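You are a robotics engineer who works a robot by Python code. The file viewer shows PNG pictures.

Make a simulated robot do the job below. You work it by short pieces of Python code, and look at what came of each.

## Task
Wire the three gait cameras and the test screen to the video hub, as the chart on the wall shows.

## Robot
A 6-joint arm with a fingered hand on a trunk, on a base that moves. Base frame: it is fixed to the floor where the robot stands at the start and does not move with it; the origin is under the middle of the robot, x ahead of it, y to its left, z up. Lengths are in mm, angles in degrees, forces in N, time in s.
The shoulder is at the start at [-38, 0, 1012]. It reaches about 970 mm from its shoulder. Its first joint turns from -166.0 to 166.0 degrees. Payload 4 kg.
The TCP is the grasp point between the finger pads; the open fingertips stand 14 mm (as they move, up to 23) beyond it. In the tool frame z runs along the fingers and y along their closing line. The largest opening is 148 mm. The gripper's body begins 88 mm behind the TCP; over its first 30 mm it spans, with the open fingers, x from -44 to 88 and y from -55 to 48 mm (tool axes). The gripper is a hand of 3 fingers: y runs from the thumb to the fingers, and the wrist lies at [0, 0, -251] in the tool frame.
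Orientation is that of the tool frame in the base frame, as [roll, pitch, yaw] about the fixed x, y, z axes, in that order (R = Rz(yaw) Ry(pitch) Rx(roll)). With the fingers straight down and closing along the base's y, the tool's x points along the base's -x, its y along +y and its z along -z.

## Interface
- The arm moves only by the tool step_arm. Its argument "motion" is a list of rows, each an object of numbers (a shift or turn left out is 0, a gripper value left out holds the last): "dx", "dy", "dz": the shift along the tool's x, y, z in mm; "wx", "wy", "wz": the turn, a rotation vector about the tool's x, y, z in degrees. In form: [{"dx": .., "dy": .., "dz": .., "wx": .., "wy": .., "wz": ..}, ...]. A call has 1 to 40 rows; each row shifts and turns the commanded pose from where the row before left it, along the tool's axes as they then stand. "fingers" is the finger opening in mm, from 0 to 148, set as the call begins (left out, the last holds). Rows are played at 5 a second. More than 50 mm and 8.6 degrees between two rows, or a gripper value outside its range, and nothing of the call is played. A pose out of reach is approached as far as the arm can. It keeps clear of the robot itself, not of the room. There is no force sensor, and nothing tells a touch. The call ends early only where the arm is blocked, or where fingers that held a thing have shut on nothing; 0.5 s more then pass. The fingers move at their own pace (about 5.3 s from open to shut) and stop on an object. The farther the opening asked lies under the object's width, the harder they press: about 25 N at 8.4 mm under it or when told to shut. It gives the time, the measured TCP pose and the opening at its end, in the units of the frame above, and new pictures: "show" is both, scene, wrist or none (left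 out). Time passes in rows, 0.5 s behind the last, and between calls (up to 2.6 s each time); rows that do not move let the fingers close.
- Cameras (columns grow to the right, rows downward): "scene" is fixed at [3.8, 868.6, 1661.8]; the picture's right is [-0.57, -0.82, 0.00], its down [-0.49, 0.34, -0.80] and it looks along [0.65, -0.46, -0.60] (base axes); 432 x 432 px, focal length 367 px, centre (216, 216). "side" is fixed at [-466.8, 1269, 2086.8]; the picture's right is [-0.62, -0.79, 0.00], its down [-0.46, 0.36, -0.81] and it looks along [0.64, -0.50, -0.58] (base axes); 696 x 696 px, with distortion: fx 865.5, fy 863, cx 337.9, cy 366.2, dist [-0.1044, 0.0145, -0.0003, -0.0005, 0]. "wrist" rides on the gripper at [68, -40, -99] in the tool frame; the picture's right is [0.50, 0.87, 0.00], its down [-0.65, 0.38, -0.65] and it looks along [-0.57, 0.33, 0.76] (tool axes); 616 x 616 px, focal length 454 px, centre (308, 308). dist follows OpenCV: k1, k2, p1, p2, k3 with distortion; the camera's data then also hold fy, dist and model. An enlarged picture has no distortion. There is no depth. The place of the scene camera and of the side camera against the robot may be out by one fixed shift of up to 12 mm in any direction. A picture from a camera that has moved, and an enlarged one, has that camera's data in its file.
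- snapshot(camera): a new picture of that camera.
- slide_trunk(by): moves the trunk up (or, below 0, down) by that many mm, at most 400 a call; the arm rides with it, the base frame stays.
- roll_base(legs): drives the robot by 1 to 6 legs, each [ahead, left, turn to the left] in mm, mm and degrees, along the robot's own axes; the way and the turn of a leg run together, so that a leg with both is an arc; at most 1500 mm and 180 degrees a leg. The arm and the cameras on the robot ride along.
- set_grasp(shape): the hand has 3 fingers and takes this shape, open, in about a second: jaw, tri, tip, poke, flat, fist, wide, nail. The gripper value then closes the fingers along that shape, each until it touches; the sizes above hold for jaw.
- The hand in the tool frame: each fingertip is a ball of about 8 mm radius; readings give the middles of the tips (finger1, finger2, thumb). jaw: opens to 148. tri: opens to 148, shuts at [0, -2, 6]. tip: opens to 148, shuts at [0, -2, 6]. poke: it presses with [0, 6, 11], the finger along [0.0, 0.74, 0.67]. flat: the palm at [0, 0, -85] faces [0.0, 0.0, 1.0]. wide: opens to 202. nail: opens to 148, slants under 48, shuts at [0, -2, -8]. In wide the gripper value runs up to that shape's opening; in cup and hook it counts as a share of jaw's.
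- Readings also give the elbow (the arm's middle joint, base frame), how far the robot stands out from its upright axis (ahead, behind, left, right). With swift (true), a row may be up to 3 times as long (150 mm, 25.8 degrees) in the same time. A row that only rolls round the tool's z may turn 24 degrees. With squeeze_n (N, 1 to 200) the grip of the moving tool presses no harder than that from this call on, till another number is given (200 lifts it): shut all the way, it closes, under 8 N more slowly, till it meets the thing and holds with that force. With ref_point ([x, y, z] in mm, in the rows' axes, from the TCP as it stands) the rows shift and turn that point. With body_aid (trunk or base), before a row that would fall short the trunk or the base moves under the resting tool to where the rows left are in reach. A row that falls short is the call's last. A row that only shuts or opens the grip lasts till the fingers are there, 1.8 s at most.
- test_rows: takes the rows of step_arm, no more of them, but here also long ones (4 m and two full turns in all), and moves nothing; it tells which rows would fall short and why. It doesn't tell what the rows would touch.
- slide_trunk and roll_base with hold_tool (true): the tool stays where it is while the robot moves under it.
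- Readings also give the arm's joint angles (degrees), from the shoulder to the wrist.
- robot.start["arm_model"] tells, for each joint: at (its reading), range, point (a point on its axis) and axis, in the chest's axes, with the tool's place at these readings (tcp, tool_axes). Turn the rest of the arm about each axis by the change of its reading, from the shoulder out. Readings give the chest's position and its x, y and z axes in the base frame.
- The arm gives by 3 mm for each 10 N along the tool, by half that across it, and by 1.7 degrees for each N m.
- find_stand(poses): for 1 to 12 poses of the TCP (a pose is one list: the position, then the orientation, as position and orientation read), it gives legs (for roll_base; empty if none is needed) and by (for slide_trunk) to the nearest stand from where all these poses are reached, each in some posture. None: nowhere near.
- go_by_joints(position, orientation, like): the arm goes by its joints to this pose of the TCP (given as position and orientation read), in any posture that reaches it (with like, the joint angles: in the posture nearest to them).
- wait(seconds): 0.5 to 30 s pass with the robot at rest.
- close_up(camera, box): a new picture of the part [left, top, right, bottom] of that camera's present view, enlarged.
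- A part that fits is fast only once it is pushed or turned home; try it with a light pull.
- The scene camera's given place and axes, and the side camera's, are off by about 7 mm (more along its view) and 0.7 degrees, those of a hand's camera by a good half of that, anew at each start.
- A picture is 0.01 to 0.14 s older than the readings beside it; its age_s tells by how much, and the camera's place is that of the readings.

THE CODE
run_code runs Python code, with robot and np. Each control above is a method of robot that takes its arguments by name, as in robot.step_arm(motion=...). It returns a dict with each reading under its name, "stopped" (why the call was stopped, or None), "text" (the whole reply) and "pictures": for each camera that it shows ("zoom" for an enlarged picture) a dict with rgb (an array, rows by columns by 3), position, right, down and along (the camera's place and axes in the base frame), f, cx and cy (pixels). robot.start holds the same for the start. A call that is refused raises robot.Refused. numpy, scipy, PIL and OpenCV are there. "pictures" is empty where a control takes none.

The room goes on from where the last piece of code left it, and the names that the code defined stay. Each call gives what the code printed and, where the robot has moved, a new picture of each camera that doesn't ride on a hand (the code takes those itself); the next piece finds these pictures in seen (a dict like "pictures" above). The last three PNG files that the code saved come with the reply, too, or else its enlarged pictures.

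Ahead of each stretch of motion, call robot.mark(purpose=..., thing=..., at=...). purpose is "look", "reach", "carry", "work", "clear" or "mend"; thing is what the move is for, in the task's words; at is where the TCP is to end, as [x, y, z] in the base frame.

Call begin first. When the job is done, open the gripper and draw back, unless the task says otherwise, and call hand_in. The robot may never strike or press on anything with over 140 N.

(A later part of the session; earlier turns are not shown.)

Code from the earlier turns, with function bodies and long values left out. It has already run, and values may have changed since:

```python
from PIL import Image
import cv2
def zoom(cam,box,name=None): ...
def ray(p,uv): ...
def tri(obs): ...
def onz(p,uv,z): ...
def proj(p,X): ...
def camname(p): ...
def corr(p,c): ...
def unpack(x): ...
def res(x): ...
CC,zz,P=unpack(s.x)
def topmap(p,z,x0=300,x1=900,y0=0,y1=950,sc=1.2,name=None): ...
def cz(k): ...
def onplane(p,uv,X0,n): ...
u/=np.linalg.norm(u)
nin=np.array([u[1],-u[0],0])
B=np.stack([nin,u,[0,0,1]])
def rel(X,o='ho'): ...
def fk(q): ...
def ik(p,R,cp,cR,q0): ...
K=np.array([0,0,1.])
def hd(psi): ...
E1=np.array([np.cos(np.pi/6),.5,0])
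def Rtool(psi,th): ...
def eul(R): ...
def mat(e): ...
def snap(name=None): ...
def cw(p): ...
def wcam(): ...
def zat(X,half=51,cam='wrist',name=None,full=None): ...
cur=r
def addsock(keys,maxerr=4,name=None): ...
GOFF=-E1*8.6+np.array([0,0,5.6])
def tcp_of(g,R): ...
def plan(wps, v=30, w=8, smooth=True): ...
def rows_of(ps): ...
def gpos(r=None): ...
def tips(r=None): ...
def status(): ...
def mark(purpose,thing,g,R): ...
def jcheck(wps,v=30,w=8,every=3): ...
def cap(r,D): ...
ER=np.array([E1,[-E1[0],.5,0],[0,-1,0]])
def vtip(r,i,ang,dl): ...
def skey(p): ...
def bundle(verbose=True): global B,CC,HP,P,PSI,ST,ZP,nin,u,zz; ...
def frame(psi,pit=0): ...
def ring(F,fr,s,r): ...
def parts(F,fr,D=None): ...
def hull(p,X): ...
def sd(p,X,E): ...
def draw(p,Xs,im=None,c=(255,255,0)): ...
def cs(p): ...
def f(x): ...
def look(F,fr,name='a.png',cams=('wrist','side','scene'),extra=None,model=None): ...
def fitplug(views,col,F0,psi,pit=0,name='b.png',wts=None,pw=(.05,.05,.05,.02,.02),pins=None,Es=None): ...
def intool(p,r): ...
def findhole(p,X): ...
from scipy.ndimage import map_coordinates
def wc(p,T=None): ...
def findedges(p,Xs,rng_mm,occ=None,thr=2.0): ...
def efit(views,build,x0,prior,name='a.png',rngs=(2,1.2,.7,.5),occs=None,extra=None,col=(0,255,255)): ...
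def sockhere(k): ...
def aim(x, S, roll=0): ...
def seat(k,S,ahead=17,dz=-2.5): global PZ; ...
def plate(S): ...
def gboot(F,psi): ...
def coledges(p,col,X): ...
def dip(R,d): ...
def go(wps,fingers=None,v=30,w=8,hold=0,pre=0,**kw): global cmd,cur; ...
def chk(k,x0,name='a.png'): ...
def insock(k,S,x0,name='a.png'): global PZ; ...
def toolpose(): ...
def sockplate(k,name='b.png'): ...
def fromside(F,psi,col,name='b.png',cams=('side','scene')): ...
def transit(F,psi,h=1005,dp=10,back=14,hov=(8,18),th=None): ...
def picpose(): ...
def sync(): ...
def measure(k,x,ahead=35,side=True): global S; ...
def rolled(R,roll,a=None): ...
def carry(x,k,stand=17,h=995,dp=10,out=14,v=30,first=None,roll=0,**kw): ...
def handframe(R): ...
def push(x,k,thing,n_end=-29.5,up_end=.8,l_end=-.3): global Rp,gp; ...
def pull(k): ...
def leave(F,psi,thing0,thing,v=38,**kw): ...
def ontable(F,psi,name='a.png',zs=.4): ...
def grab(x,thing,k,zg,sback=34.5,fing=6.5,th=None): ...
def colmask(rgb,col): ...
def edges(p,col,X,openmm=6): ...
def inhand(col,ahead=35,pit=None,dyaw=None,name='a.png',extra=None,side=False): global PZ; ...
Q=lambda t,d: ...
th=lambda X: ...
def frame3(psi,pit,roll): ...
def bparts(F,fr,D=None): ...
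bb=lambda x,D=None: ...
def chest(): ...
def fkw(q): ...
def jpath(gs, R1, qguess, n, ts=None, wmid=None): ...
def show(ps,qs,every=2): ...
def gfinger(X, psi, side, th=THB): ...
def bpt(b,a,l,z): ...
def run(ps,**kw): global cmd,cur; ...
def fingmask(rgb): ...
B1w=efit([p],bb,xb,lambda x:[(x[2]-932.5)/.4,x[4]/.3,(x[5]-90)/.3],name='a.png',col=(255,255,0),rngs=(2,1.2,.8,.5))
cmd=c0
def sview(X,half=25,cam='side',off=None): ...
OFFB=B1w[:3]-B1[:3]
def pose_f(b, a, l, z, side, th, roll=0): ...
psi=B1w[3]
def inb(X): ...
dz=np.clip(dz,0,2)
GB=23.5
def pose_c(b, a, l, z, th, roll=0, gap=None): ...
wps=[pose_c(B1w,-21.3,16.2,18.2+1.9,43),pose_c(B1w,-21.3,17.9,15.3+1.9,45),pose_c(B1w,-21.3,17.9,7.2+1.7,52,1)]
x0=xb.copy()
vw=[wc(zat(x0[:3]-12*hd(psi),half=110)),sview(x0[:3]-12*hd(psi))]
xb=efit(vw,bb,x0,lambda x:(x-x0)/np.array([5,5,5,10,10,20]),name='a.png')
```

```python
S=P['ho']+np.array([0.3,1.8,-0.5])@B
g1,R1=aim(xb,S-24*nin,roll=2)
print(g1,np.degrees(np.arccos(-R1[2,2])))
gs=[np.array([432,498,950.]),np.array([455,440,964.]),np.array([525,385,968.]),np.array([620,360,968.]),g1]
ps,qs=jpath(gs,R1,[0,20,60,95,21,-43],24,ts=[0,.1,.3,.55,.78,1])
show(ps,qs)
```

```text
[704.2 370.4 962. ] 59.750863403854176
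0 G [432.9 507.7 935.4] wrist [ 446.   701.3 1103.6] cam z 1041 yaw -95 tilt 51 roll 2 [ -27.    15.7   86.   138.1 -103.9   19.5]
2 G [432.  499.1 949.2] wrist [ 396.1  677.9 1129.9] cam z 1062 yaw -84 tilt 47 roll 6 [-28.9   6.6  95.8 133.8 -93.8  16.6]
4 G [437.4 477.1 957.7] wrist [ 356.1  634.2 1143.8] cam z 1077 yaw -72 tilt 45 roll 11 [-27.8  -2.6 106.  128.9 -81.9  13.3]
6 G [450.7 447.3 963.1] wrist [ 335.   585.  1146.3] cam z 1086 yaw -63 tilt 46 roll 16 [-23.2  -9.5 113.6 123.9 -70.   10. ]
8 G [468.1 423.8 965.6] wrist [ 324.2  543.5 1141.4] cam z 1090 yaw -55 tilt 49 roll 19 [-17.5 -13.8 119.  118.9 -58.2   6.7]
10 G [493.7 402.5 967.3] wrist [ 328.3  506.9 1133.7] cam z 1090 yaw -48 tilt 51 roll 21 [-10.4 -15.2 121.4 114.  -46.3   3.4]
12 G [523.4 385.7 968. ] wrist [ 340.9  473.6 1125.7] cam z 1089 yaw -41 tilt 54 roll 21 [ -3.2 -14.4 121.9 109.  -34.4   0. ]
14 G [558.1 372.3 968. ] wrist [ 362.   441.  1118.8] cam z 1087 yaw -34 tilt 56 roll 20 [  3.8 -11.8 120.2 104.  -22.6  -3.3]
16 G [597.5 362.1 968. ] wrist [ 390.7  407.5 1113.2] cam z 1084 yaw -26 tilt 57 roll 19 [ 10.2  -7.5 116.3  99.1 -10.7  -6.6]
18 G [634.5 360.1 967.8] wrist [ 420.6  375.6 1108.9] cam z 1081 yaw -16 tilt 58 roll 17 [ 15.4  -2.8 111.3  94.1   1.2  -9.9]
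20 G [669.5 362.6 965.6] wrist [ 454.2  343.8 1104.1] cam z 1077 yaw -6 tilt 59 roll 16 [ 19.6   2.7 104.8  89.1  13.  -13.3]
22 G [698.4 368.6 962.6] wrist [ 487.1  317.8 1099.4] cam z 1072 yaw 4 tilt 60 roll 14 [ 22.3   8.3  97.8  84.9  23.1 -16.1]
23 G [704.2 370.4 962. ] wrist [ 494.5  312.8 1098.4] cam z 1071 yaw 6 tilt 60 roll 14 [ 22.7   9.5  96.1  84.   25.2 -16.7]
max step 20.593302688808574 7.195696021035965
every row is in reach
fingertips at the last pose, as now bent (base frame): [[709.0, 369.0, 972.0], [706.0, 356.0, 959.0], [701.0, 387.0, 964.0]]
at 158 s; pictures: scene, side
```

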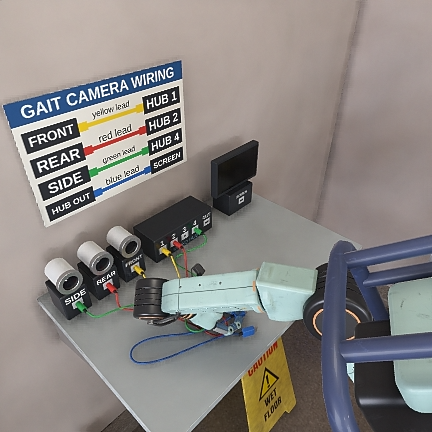

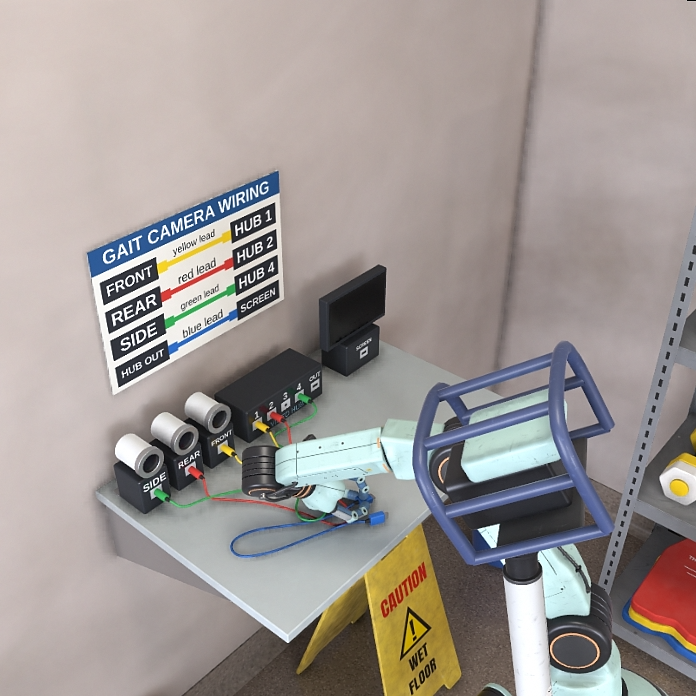

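```python
def aimb(x,S,pit=0,roll=0,dpsi=0):
    dR=np.array(frame3(PSI+dpsi,pit,roll)).T@np.array(frame3(*x[3:6]));gc=cmd[0]+cmd[1]@GOFF
    return S+dR@(gc-x[:3]),dR@cmd[1]
g1,R1=aimb(xb,S-22*nin)
print(g1,np.degrees(np.arccos(-R1[2,2])))
gs=[np.array([432,498,950.]),np.array([455,440,964.]),np.array([525,385,968.]),np.array([620,360,968.]),g1]
ps,qs=jpath(gs,R1,[20,10,96,95,21,-43],24,ts=[0,.1,.3,.55,.78,1])
show(ps,qs)
```

```text
[706.2 370.9 962.2] 59.636582288810374
0 G [432.9 507.7 935.4] wrist [ 446.4  701.5 1103.3] cam z 1041 yaw -95 tilt 51 roll 2 [ -27.    15.8   85.9  138.1 -104.    19.3]
2 G [432.  499.1 949.2] wrist [ 398.6  679.8 1128.5] cam z 1061 yaw -84 tilt 48 roll 5 [-28.9   7.1  95.3 133.8 -94.5  15.9]
4 G [437.4 477.1 957.7] wrist [ 360.4  638.7 1141.8] cam z 1075 yaw -72 tilt 46 roll 9 [-27.9  -1.6 105.  128.9 -83.4  11.9]
6 G [450.7 447.3 963.1] wrist [ 340.4  591.6 1144.6] cam z 1083 yaw -63 tilt 47 roll 13 [-23.7  -8.2 112.4 123.9 -72.2   7.9]
8 G [468.1 423.8 965.6] wrist [ 330.2  551.8 1140.3] cam z 1086 yaw -55 tilt 49 roll 15 [-18.4 -12.4 117.6 119.  -61.1   3.8]
10 G [493.7 402.5 967.3] wrist [ 334.3  516.5 1133.2] cam z 1087 yaw -48 tilt 52 roll 16 [-11.8 -13.8 120.1 114.  -49.9  -0.2]
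12 G [523.4 385.7 968. ] wrist [ 346.5  484.7 1125.6] cam z 1085 yaw -41 tilt 54 roll 16 [ -5.  -13.2 120.5 109.  -38.8  -4.2]
14 G [558.  372.3 968. ] wrist [ 366.8  453.9 1118.7] cam z 1081 yaw -33 tilt 56 roll 14 [  1.5 -10.8 119.  104.1 -27.6  -8.3]
16 G [597.4 362.1 968. ] wrist [ 394.4  422.6 1113.1] cam z 1078 yaw -25 tilt 57 roll 12 [  7.6  -7.  115.5  99.1 -16.5 -12.3]
18 G [634.7 360.2 967.8] wrist [ 422.8  393.4 1108.8] cam z 1074 yaw -16 tilt 59 roll 9 [ 12.5  -2.7 111.   94.2  -5.3 -16.3]
20 G [670.4 362.8 965.7] wrist [ 454.4  364.5 1104.4] cam z 1068 yaw -5 tilt 59 roll 7 [ 16.6   2.3 105.1  89.2   5.8 -20.4]
22 G [700.1 369.  962.9] wrist [ 485.   341.1 1100.2] cam z 1062 yaw 4 tilt 60 roll 4 [ 19.3   7.3  98.8  85.   15.3 -23.8]
23 G [706.2 370.9 962.2] wrist [ 491.8  336.6 1099.3] cam z 1061 yaw 7 tilt 60 roll 4 [ 19.7   8.4  97.3  84.1  17.3 -24.5]
max step 20.474381266403807 7.004609324364693
every row is in reach
fingertips at the last pose, as now bent (base frame): [[710.0, 371.0, 973.0], [708.0, 356.0, 961.0], [703.0, 388.0, 961.0]]
at 158 s; pictures: scene, side
```

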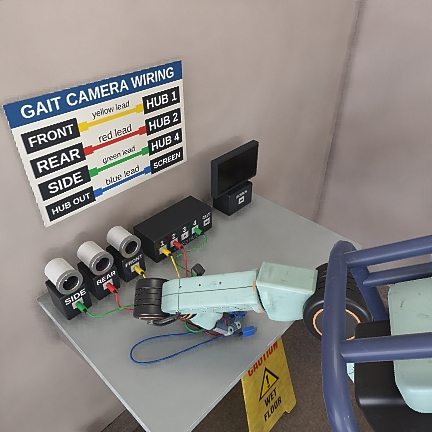

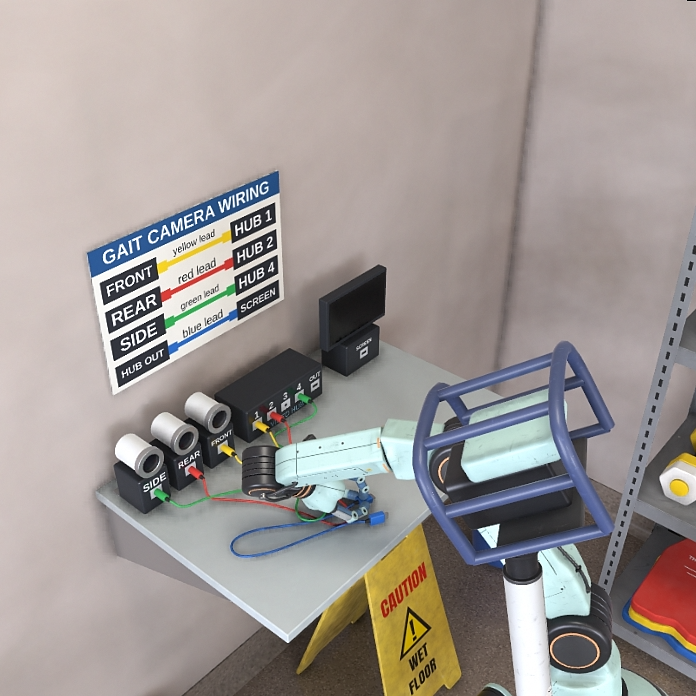

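```python
def relb(x):
    p,R=np.array(cur['position']),mat(cur['orientation']);return R.T@(x[:3]-p),np.array(frame3(*x[3:6]))@R
def absb(rel):
    p,R=np.array(cur['position']),mat(cur['orientation']);F=p+R@rel[0];M=rel[1]@R.T
    ps_=np.degrees(np.arctan2(M[0,1],M[0,0]));pt=np.degrees(np.arcsin(M[0,2]));a,l,up=frame(ps_,pt)
    return np.r_[F,ps_,pt,np.degrees(np.arctan2(M[1]@up,M[1]@l))]
REL=relb(xb);print(absb(REL),xb)
mark('carry','blue lead',g1,R1)
run([tuple(cmd)]+ps,fingers=10)
x0=absb(REL);print(x0)
def bviews(x,cams=('side','scene')):
    c=x[:3]-8*hd(x[3])
    return [wc(zat(c,half=115))]+[sview(c,half={'side':22,'scene':16}[k],cam=k) for k in cams]
vw=bviews(x0)
Image.fromarray(np.hstack([cv2.resize(draw(v,bb(x0)),(616,616)) for v in vw])).save('a.png')
p=snap('b.png')
```

```text
[433.8 487.3 928.7 -93.3  -7.7  -2. ] [433.8 487.3 928.7 -93.3  -7.7  -2. ]
t 163.7 stopped None G [706.8 371.1 960.9] pos-cmd [ 0.6  0.2 -1.4] rot-cmd [ 0.1 -0.1 -0.2]
   gap 18.5 tips [[2.3, 0.7, 4.5], [-14.8, 7.9, 6.1], [0.3, -19.7, 5.5]] q [19.4, 8.5, 0.0, 97.3, 84.3, 16.8, -24.5]
[728.4 377.8 961.5  11.2   0.4   0.2]
at 164 s; pictures: scene, side, a.png, b.png
```

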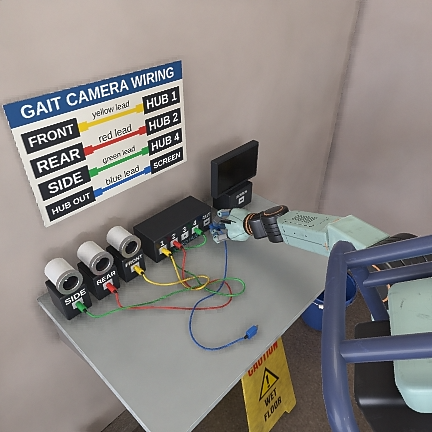

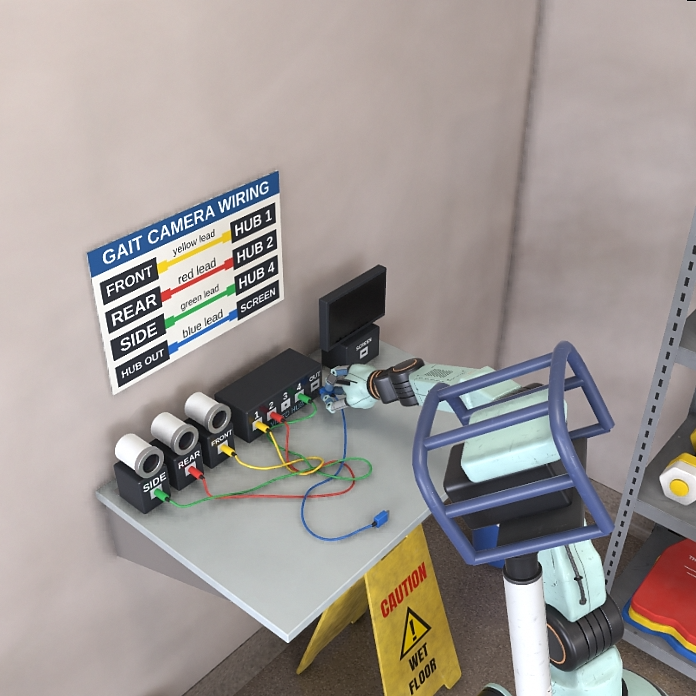

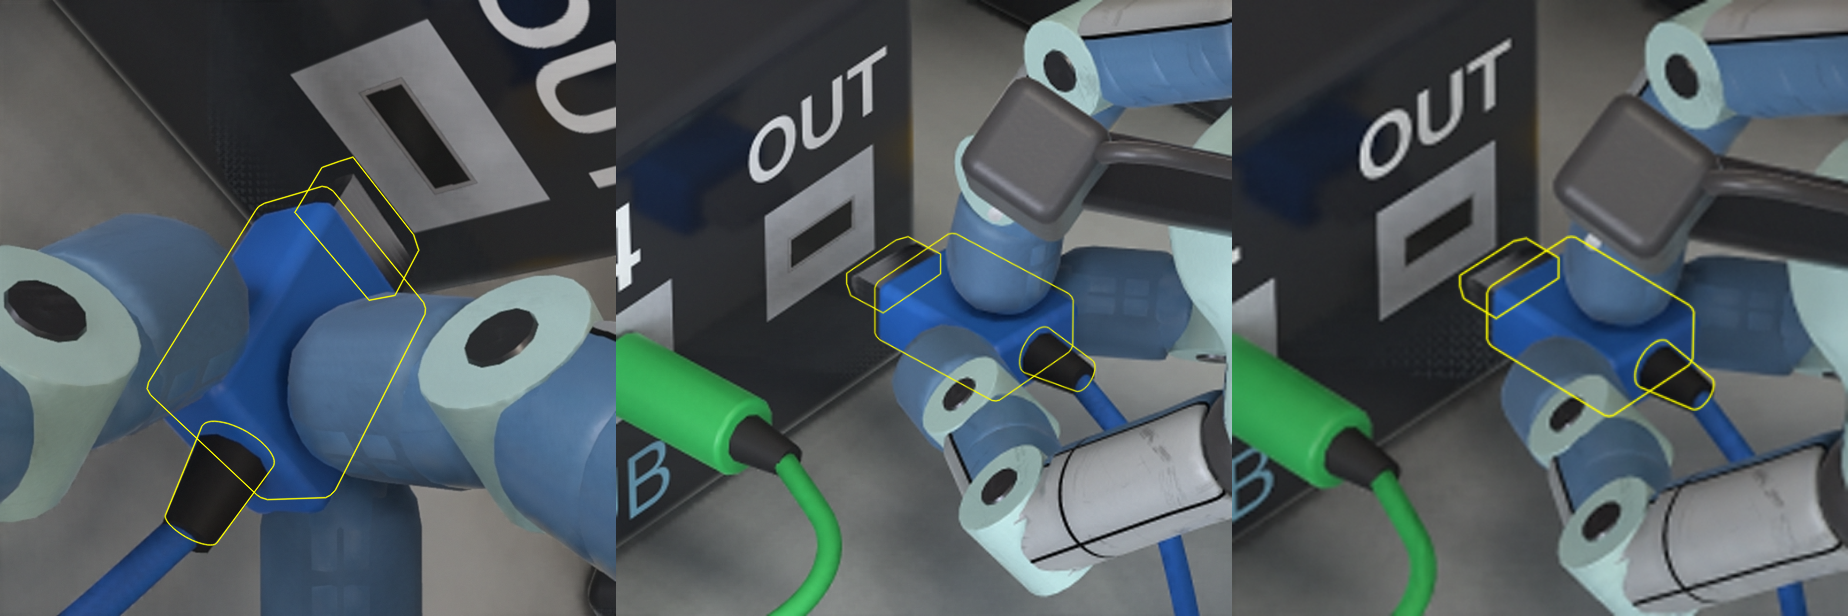

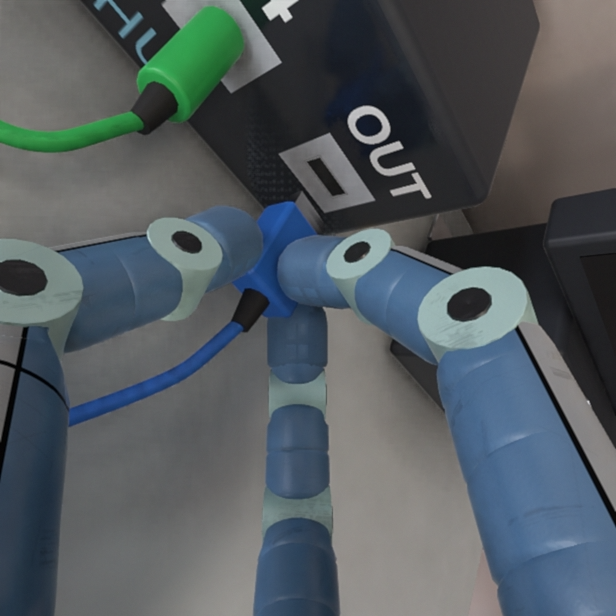

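```python
x1=x0+np.r_[-.5*nin-2*K,0,-2,0]
xb=efit(vw,bb,x1,lambda x:(x-x1)/np.array([5,5,5,10,10,20]),name='a.png')
S=sockplate('ho')
print('F-S',B@(xb[:3]-S),'tips-S',(tips()-S)@B.T)
M=np.array(frame3(*xb[3:]));print('tips in plug',(tips()-xb[:3])@M.T)
```

```text
fit [729.9 375.4 958.5   9.   -1.    3.4] sd [0.2 0.2 0.2 0.2 0.2 0.6] n [[40, 36, 45], [58, 44, 32], [62, 45, 33]] cost 14.7
fit [-1.9  0.8] sd [0. 0.] n [[190]] cost 4.6
ho plate - model (n,l,z) [ 0.6  1.9 -0.6]
F-S [-19.6  -1.7  -3.4] tips-S [[-38.6  -1.9   9.1]
 [-43.9 -15.6  -2.4]
 [-42.3  15.8  -0.7]]
tips in plug [[-19.1  -0.2  12.1]
 [-23.8 -14.8   1.5]
 [-23.4  16.7   1.3]]
at 164 s; pictures: a.png, b.png
```

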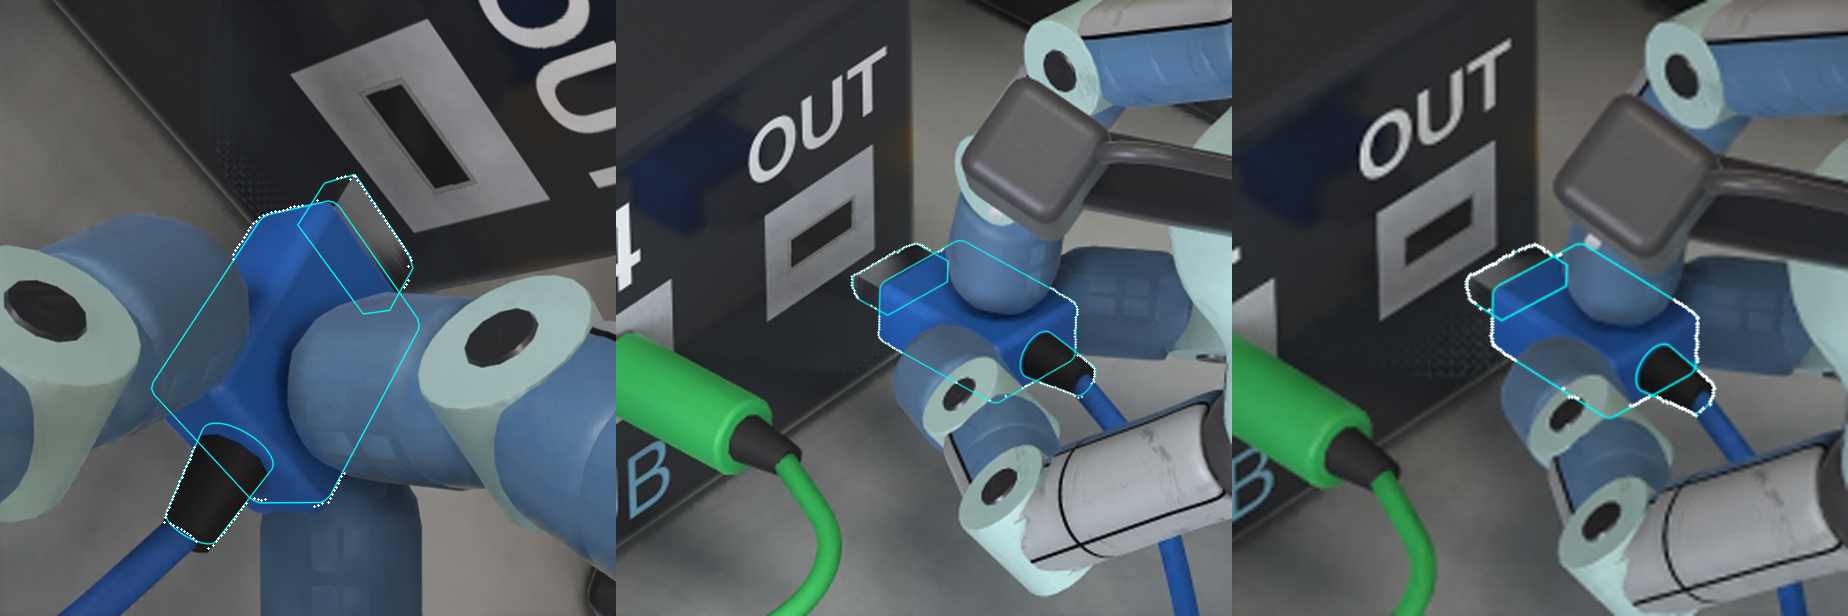

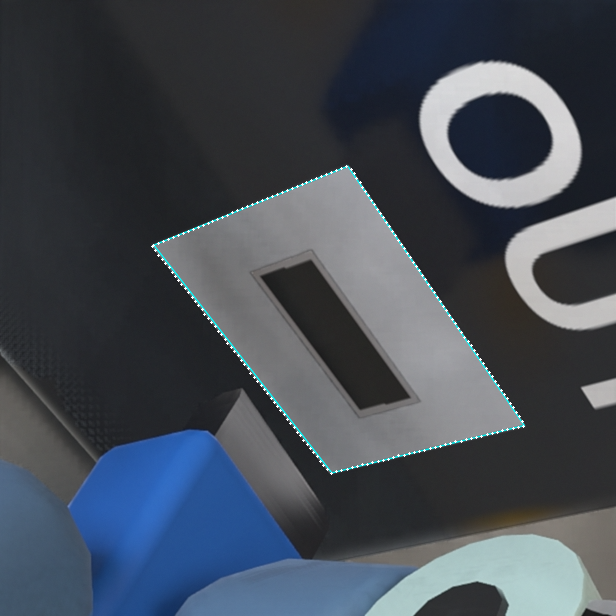

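```python
def alignplate(p,S):
    o=p['position'];d=(S-o)/np.linalg.norm(S-o);e1=np.cross(d,K);e1/=np.linalg.norm(e1);e2=np.cross(d,e1)
    h=cv2.cvtColor(cv2.GaussianBlur(p['rgb'],(0,0),1),cv2.COLOR_RGB2HSV);oc=(fingmask(p['rgb'])|((h[...,1]>110)&(h[...,2]>90))).astype(np.uint8);occ=cv2.dilate(oc,np.ones((15,15)))
    br=np.where(oc>0,0,np.where((h[...,2]>75)&(h[...,1]<60),1,-1)).astype(np.float32)
    t=np.linspace(-1,1,25);rim=lambda m:np.vstack([S+np.outer(t*(13.5+m),u)+s*(10.9+m)*K for s in(-1,1)]+[S+np.outer(t*(10.9+m),K)+s*(13.5+m)*u for s in(-1,1)])
    def sc(X):
        uv=proj(p,X);return map_coordinates(br,[uv[:,1],uv[:,0]],order=0).sum()
    ri,ro=rim(-.8),rim(.8)
    x0=max(((a,b) for a in np.arange(-6,6.1,.5) for b in np.arange(-6,6.1,.5)),key=lambda x:sc(ri+x[0]*e1+x[1]*e2)-sc(ro+x[0]*e1+x[1]*e2))
    x=efit([p],lambda x:[plate(S+x[0]*e1+x[1]*e2)],x0,lambda x:x/5,name=None,rngs=(1.2,.8,.5),occs=[occ])
    p['position']=p['position']-(x[0]*e1+x[1]*e2);return -(x[0]*e1+x[1]*e2)
OFFS={k:OFFB+alignplate(p,S) for k,p in zip(('side','scene'),vw[1:])};print(OFFS)
x1=xb.copy()
xb=efit(vw,bb,x1,lambda x:(x-x1)/np.array([5,5,5,10,10,20]),name='a.png',extra=S)
print('F-S',B@(xb[:3]-S),'tip',B@(xb[:3]+9*frame3(*xb[3:])[0]-S))
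M=np.array(frame3(*xb[3:]));print('tips in plug',(tips()-xb[:3])@M.T)
xw=efit(vw[:1],bb,xb,lambda x:(x-xb)/np.array([5,5,5,10,10,20]),name='b.png')
print('wrist only F-S',B@(xw[:3]-S),'tip',B@(xw[:3]+9*frame3(*xw[3:])[0]-S))
```

```text
fit [-0.6  0.4] sd [0.  0.1] n [[175]] cost 3.0
fit [-0.3  0.3] sd [0.  0.1] n [[177]] cost 2.7
{'side': array([ 1.1,  1.2, -1.5]), 'scene': array([ 1.2,  1.4, -1.6])}
fit [727.3 376.6 961.    8.6  -1.2   3.1] sd [0.2 0.1 0.2 0.2 0.2 0.6] n [[59, 36, 41], [59, 45, 30], [62, 46, 32]] cost 14.5
F-S [-21.9  -0.1  -0.8] tip [-12.9  -0.5  -1. ]
tips in plug [[-16.7  -2.1   9.7]
 [-21.3 -16.6  -1.1]
 [-21.1  14.9  -1.1]]
fit [727.  376.7 961.2   8.6  -1.4   2.9] sd [0.4 0.2 0.5 0.6 0.6 1.3] n [[59, 36, 39]] cost 4.8
wrist only F-S [-22.2   0.1  -0.6] tip [-13.2  -0.3  -0.8]
at 164 s; pictures: a.png, b.png
```

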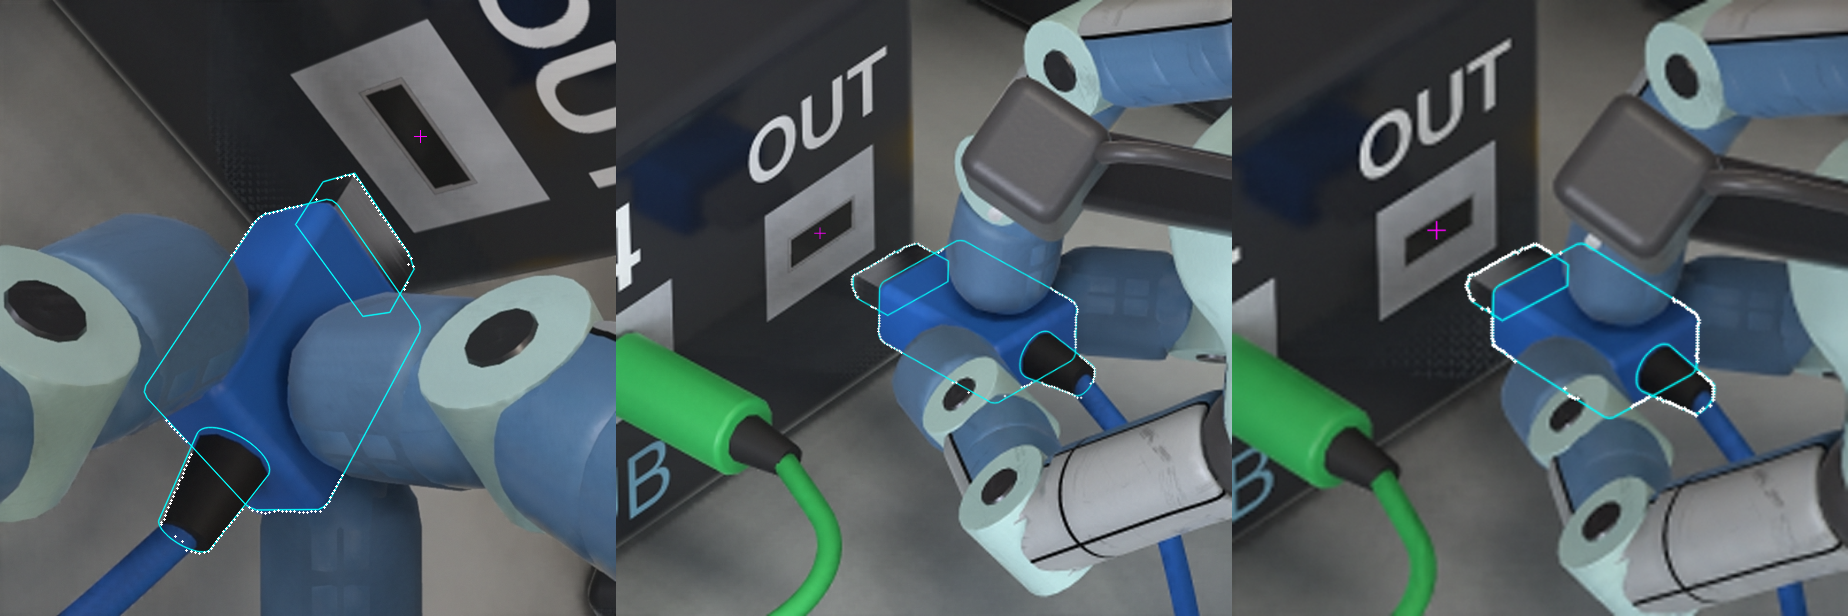

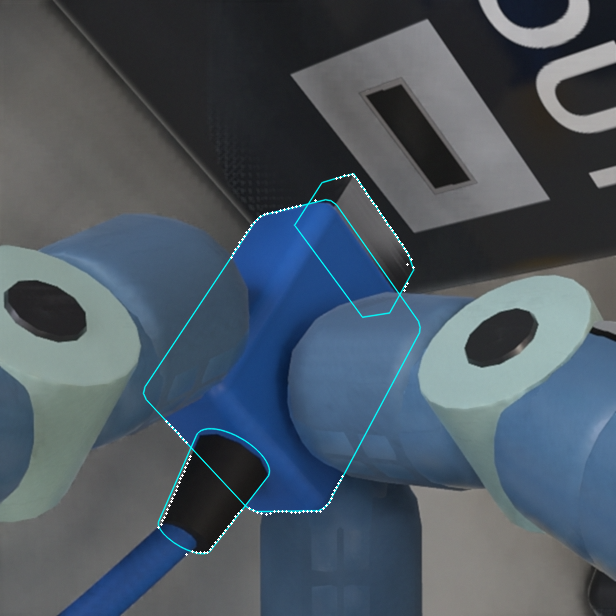

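```python
REL=relb(xb)
St=S+0.2*K
wa=aimb(xb,St-13*nin);wb=aimb(xb,St-1*nin)
mark('work','blue lead into HUB OUT',*wb)
go([wa,wb],v=5,w=4)
def bviews(x,cams=('side','scene')):
    c=x[:3]-8*hd(x[3])
    return [wc(zat(c,half=115))]+[sview(c,half={'side':22,'scene':16}[k],cam=k,off=OFFS[k]) for k in cams]
def bchk(x1,name='a.png'):
    global vw
    vw=bviews(x1)
    x=efit(vw,lambda x:[bb(x)[0],bb(x)[0],bb(x)[2]][0:3:2],x1,lambda x:(x-x1)/np.array([5,5,5,10,10,20]),name=name,extra=S,rngs=(3,2,1.2,.7,.5))
    print('F-S',B@(x[:3]-S),'G-S',B@(gpos()-S));M=np.array(frame3(*x[3:]));print('tips in plug',(tips()-x[:3])@M.T)
    return x
x1=absb(REL);print('expected',B@(x1[:3]-S),x1[3:])
xb=bchk(x1)
```

```text
t 165.4 stopped None G [724.3 373.  962.1] pos-cmd [-2.5 -1.1 -0.9] rot-cmd [0.1 0.4 0. ]
   gap 18.9 tips [[2.4, -0.5, 4.0], [-14.7, 7.6, 5.1], [0.3, -19.7, 5.5]] q [19.2, 11.0, 0.0, 93.7, 83.7, 17.7, -27.5]
expected [-4.5 -0.5  0.5] [11.4 -0.5  0.1]
fit [743.6 379.5 961.4  10.7  -1.9   0.8] sd [0.2 0.1 0.2 0.3 0.3 0.7] n [[87, 40], [90, 32], [126, 31]] cost 16.7
F-S [-5.4 -0.3 -0.4] G-S [-25.6  -3.    0.2]
tips in plug [[-16.8  -1.2  10. ]
 [-21.1 -16.7  -0. ]
 [-20.4  14.4  -0.9]]
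at 165 s; pictures: scene, side, a.png
```

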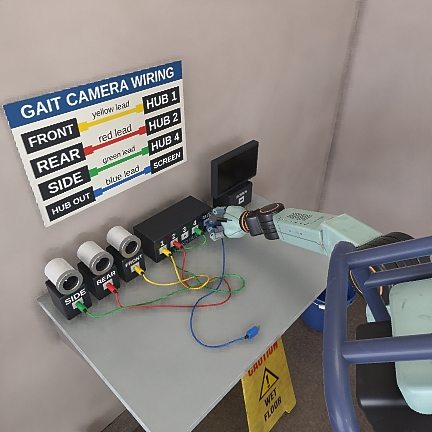

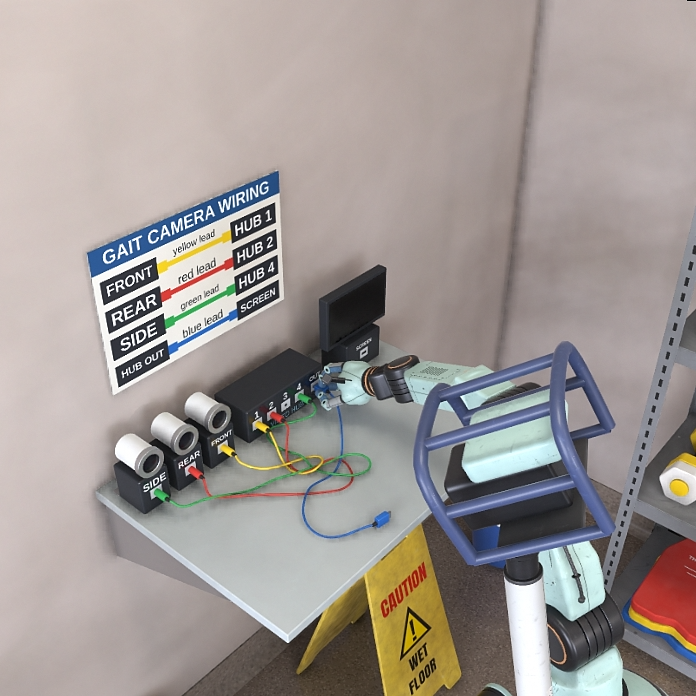

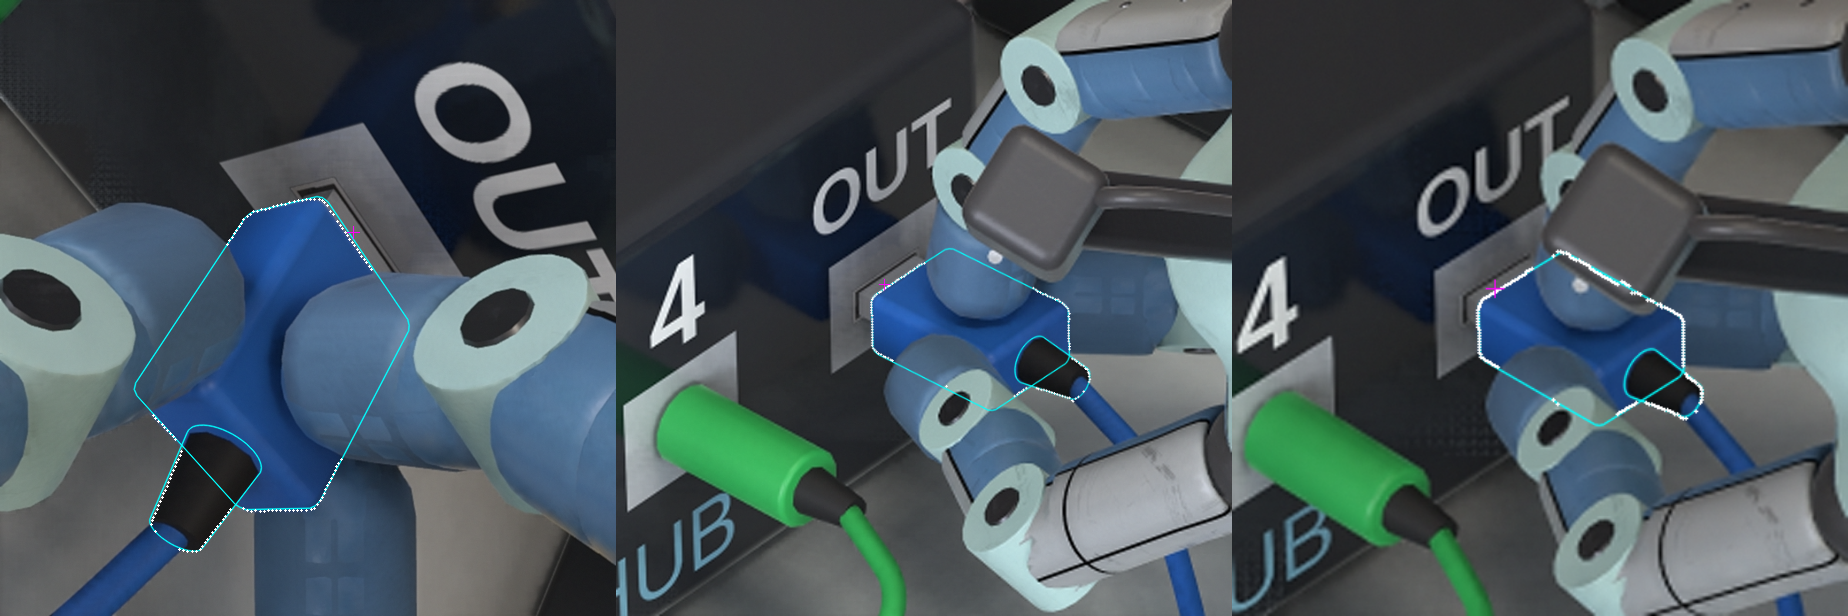

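```python
p=wc(snap('a.png'))
def pins(p):
    h=cv2.cvtColor(cv2.GaussianBlur(p['rgb'],(0,0),1),cv2.COLOR_RGB2HSV).astype(int)
    f=((h[...,0]>45)&(h[...,0]<95)&(h[...,1]>18)&(h[...,1]<80)&(h[...,2]>70)).astype(np.uint8)
    cn,hi=cv2.findContours(f,cv2.RETR_CCOMP,cv2.CHAIN_APPROX_NONE)
    return [(c[:,0].mean(0),cv2.contourArea(c)) for c,hh in zip(cn,hi[0]) if hh[3]>=0 and cv2.contourArea(c)>200]
pp=pins(p);print(pp)
Rm=mat(cur['orientation']);pm=np.array(cur['position']);nf=Rm@np.cross(K,E1)
for c,a in pp:
    if c[0]<310: continue
    d=p['along']+(c[0]+.5-p['cx'])/p['f']*p['right']+(c[1]+.5-p['cy'])/p['f']*p['down']
    for off in (8,9,10):
        sg=np.sign((p['position']-pm)@nf);t=((pm+sg*off*nf-p['position'])@nf)/(d@nf);X=p['position']+t*d-sg*off*nf
        print(c,off,'tool',Rm.T@(X-pm),'rel S',B@(X-S),'px/mm',p['f']/t)
```

```text
[(array([469.3, 301.5]), 1145.5), (array([356.1, 248.6]), 373.0), (array([185.6, 241.7]), 464.0)]
[469.3 301.5] 8 tool [ 33.5  19.4 -38. ] rel S [-40.2  -3.2  62.9] px/mm 5.965232127483492
[469.3 301.5] 9 tool [ 33.6  19.4 -39. ] rel S [-41.1  -3.2  63.4] px/mm 6.07325280311382
[469.3 301.5] 10 tool [ 33.6  19.4 -40. ] rel S [-42.   -3.2  63.9] px/mm 6.1852577864508245
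[356.1 248.6] 8 tool [17.8 10.3 -8.2] rel S [-23.2  -3.4  32.4] px/mm 4.348379141893119
[356.1 248.6] 9 tool [18.1 10.5 -9.8] rel S [-24.4  -3.4  33.5] px/mm 4.4271212331924685
[356.1 248.6] 10 tool [ 18.4  10.6 -11.4] rel S [-25.6  -3.4  34.6] px/mm 4.508767701078737
at 165 s; pictures: a.png
```

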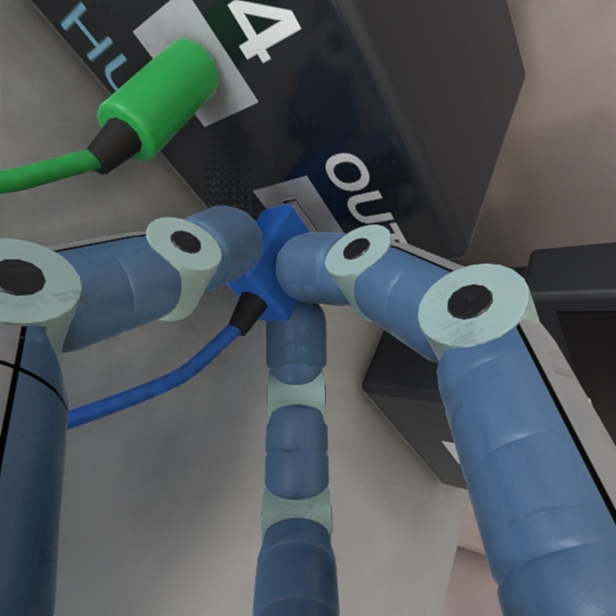

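```python
REL=relb(xb)
gc=cmd[0]+cmd[1]@GOFF
w=(gc+7.5*nin+0.3*u,cmd[1])
mark('work','blue lead into HUB OUT',*w)
go([w],v=3,squeeze_n=12)
x1=absb(REL);print('expected',B@(x1[:3]-S),x1[3:])
xb=bchk(x1)
```

```text
t 166.5 stopped None G [729.6 374.3 962.7] pos-cmd [-4.5 -1.5 -0.3] rot-cmd [ 0.1  0.4 -0.1]
   gap 19.1 tips [[0.6, 0.4, 1.1], [-16.3, 8.6, 5.0], [0.0, -18.4, 5.1]] q [18.9, 11.8, 0.0, 92.3, 81.5, 17.4, -25.2]
expected [ 0.1 -0.1  0.2] [10.6 -1.9  0.8]
fit [750.1 379.7 960.   10.5  -2.4   2.4] sd [0.2 0.1 0.2 0.3 0.3 0.6] n [[67, 39], [91, 30], [130, 31]] cost 15.6
F-S [ 1.1 -1.4 -1.8] G-S [-20.1  -2.7   0.8]
tips in plug [[-21.   -1.3  12.1]
 [-22.6 -17.1   1.4]
 [-21.7  14.4   1. ]]
at 167 s; pictures: scene, side, a.png
```

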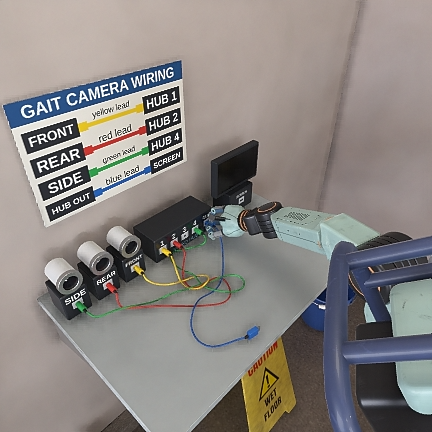

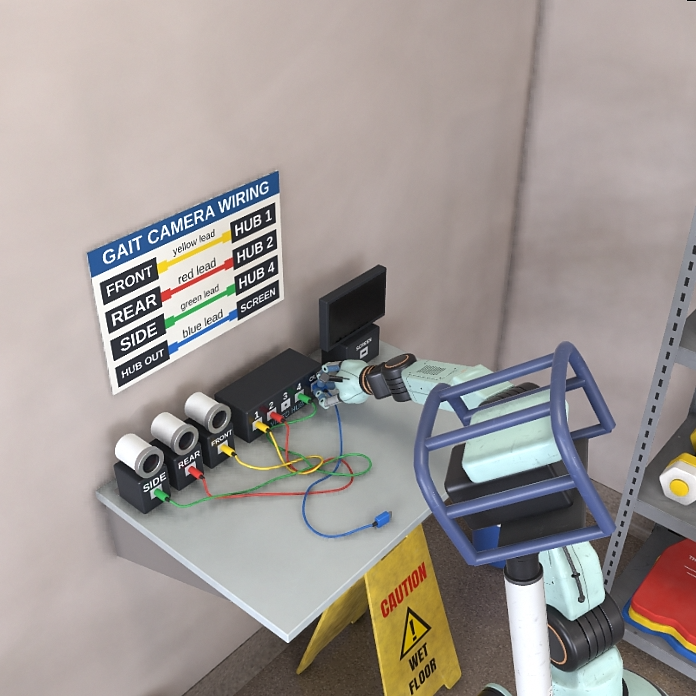

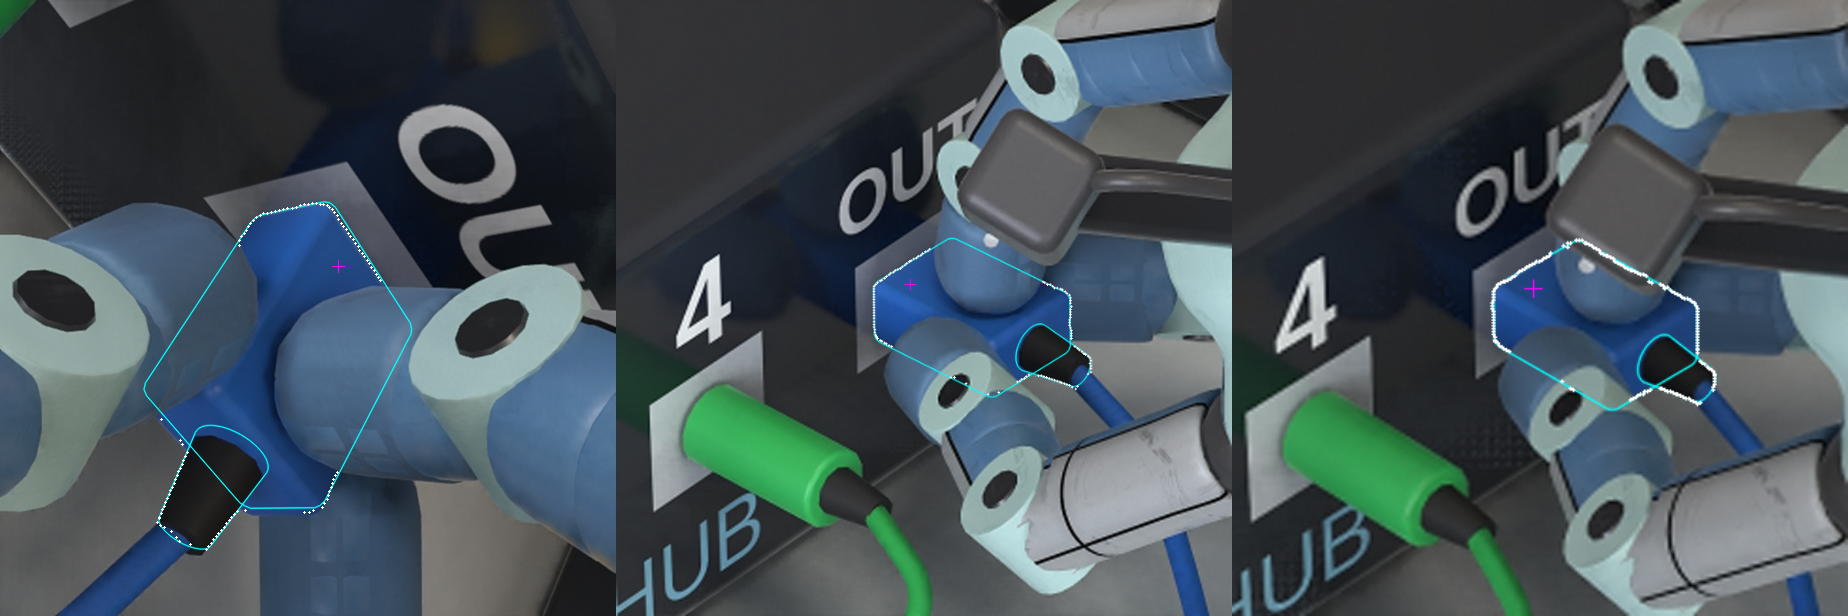

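```python
def bout(n0=0,name='a.png',wrist=True):
    x1=np.r_[S+n0*nin,PSI,0,0];vw=bviews(x1)
    if not wrist: vw=vw[1:]
    bld=lambda x:bb(np.r_[S+x[:3]@B,PSI+x[3],x[4],x[5]])[0:3:2]
    x=efit(vw,bld,[n0,0,0,0,-1,0],lambda x:(x-[n0,0,0,0,0,0])/np.array([5,.05,.05,2,2,1]),name=name,rngs=(2,1.2,.7,.5))
    print('OUT %.1f'%-x[0],'G-S',B@(gpos()-S));return x
xo=bout(-.4)
```

```text
fit [-0.4  0.  -0.  -0.7 -1.9  0.4] sd [0.1 0.  0.  0.3 0.3 0.6] n [[81, 26], [89, 32], [131, 31]] cost 22.5
OUT 0.4 G-S [-20.1  -2.7   0.8]
at 167 s; pictures: a.png
```

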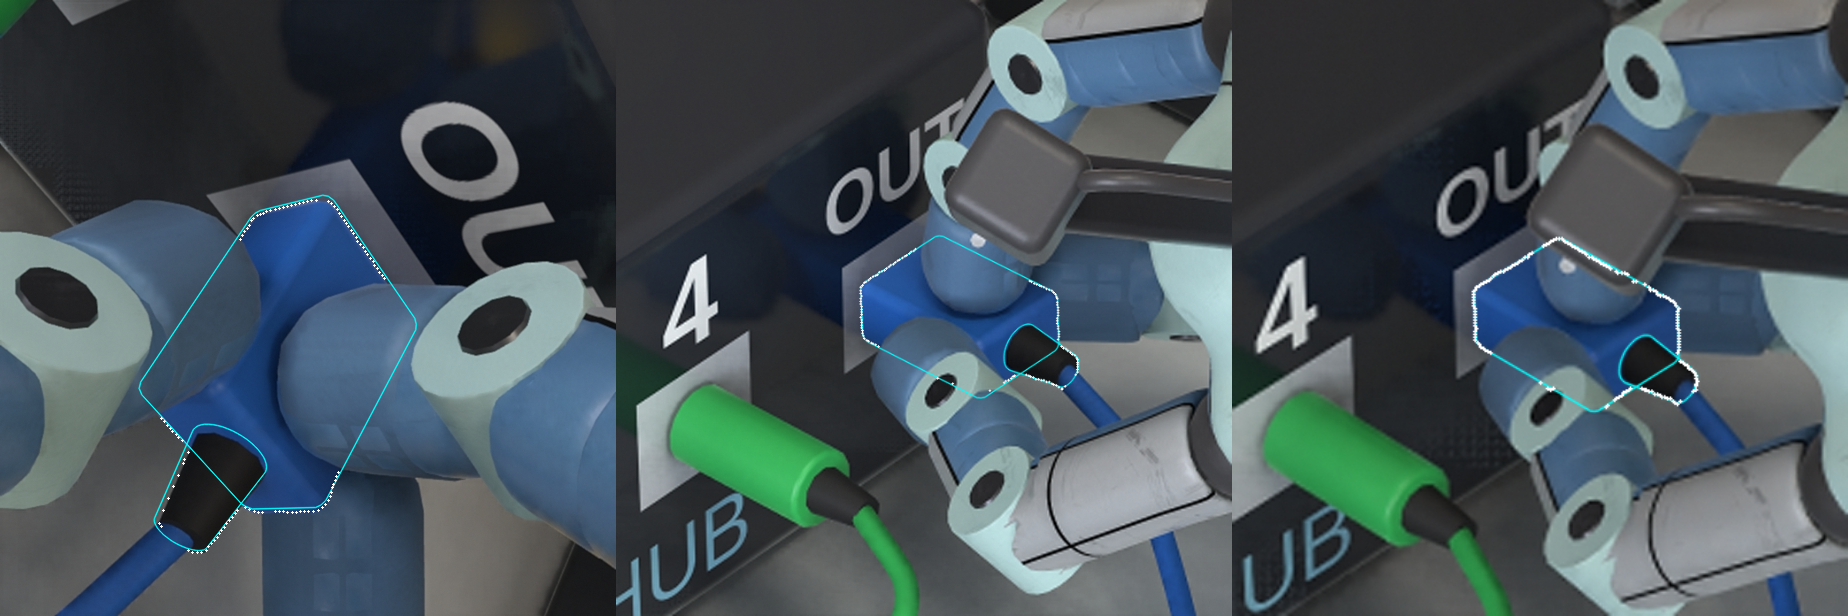

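```python
gc=cmd[0]+cmd[1]@GOFF
w=(gc+2*nin-0.9*K-0.2*u,cmd[1])
mark('work','blue lead into HUB OUT',*w)
go([w],v=3)
xo=bout(-.2,'a.png')
if -xo[0]<0.6:
    w=(w[0]-9*nin+0.3*K,cmd[1]);mark('work','blue lead, light pull',*w)
    go([w],v=5)
    xo=bout(-.2,'b.png')
```

```text
t 167.0 stopped None G [730.1 374.7 963.1] pos-cmd [-6.  -1.3  1. ] rot-cmd [0.1 0.5 0.1]
   gap 19.3 tips [[1.1, -0.7, 2.3], [-16.6, 7.1, 5.1], [0.0, -18.4, 5.1]] q [18.9, 12.0, 0.0, 92.0, 80.8, 17.4, -24.5]
fit [-0.4  0.  -0.  -0.7 -1.7  0.6] sd [0.1 0.  0.  0.3 0.3 0.5] n [[85, 33], [90, 33], [130, 32]] cost 16.2
OUT 0.4 G-S [-19.6  -2.4   1.2]
t 167.6 stopped None G [728.2 374.2 960.7] pos-cmd [ 0.9 -0.1 -1.7] rot-cmd [ 0.1  0.2 -0.1]
   gap 18.8 tips [[1.9, 0.4, 3.1], [-15.1, 8.0, 4.3], [0.0, -18.4, 5.1]] q [19.0, 11.4, 0.0, 93.2, 83.7, 17.5, -27.4]
fit [-0.3  0.  -0.  -1.  -1.   0.4] sd [0.1 0.  0.  0.3 0.3 0.6] n [[34, 44], [88, 33], [133, 30]] cost 12.1
OUT 0.3 G-S [-21.5  -2.6  -1.2]
at 168 s; pictures: scene, side, a.png, b.png
```

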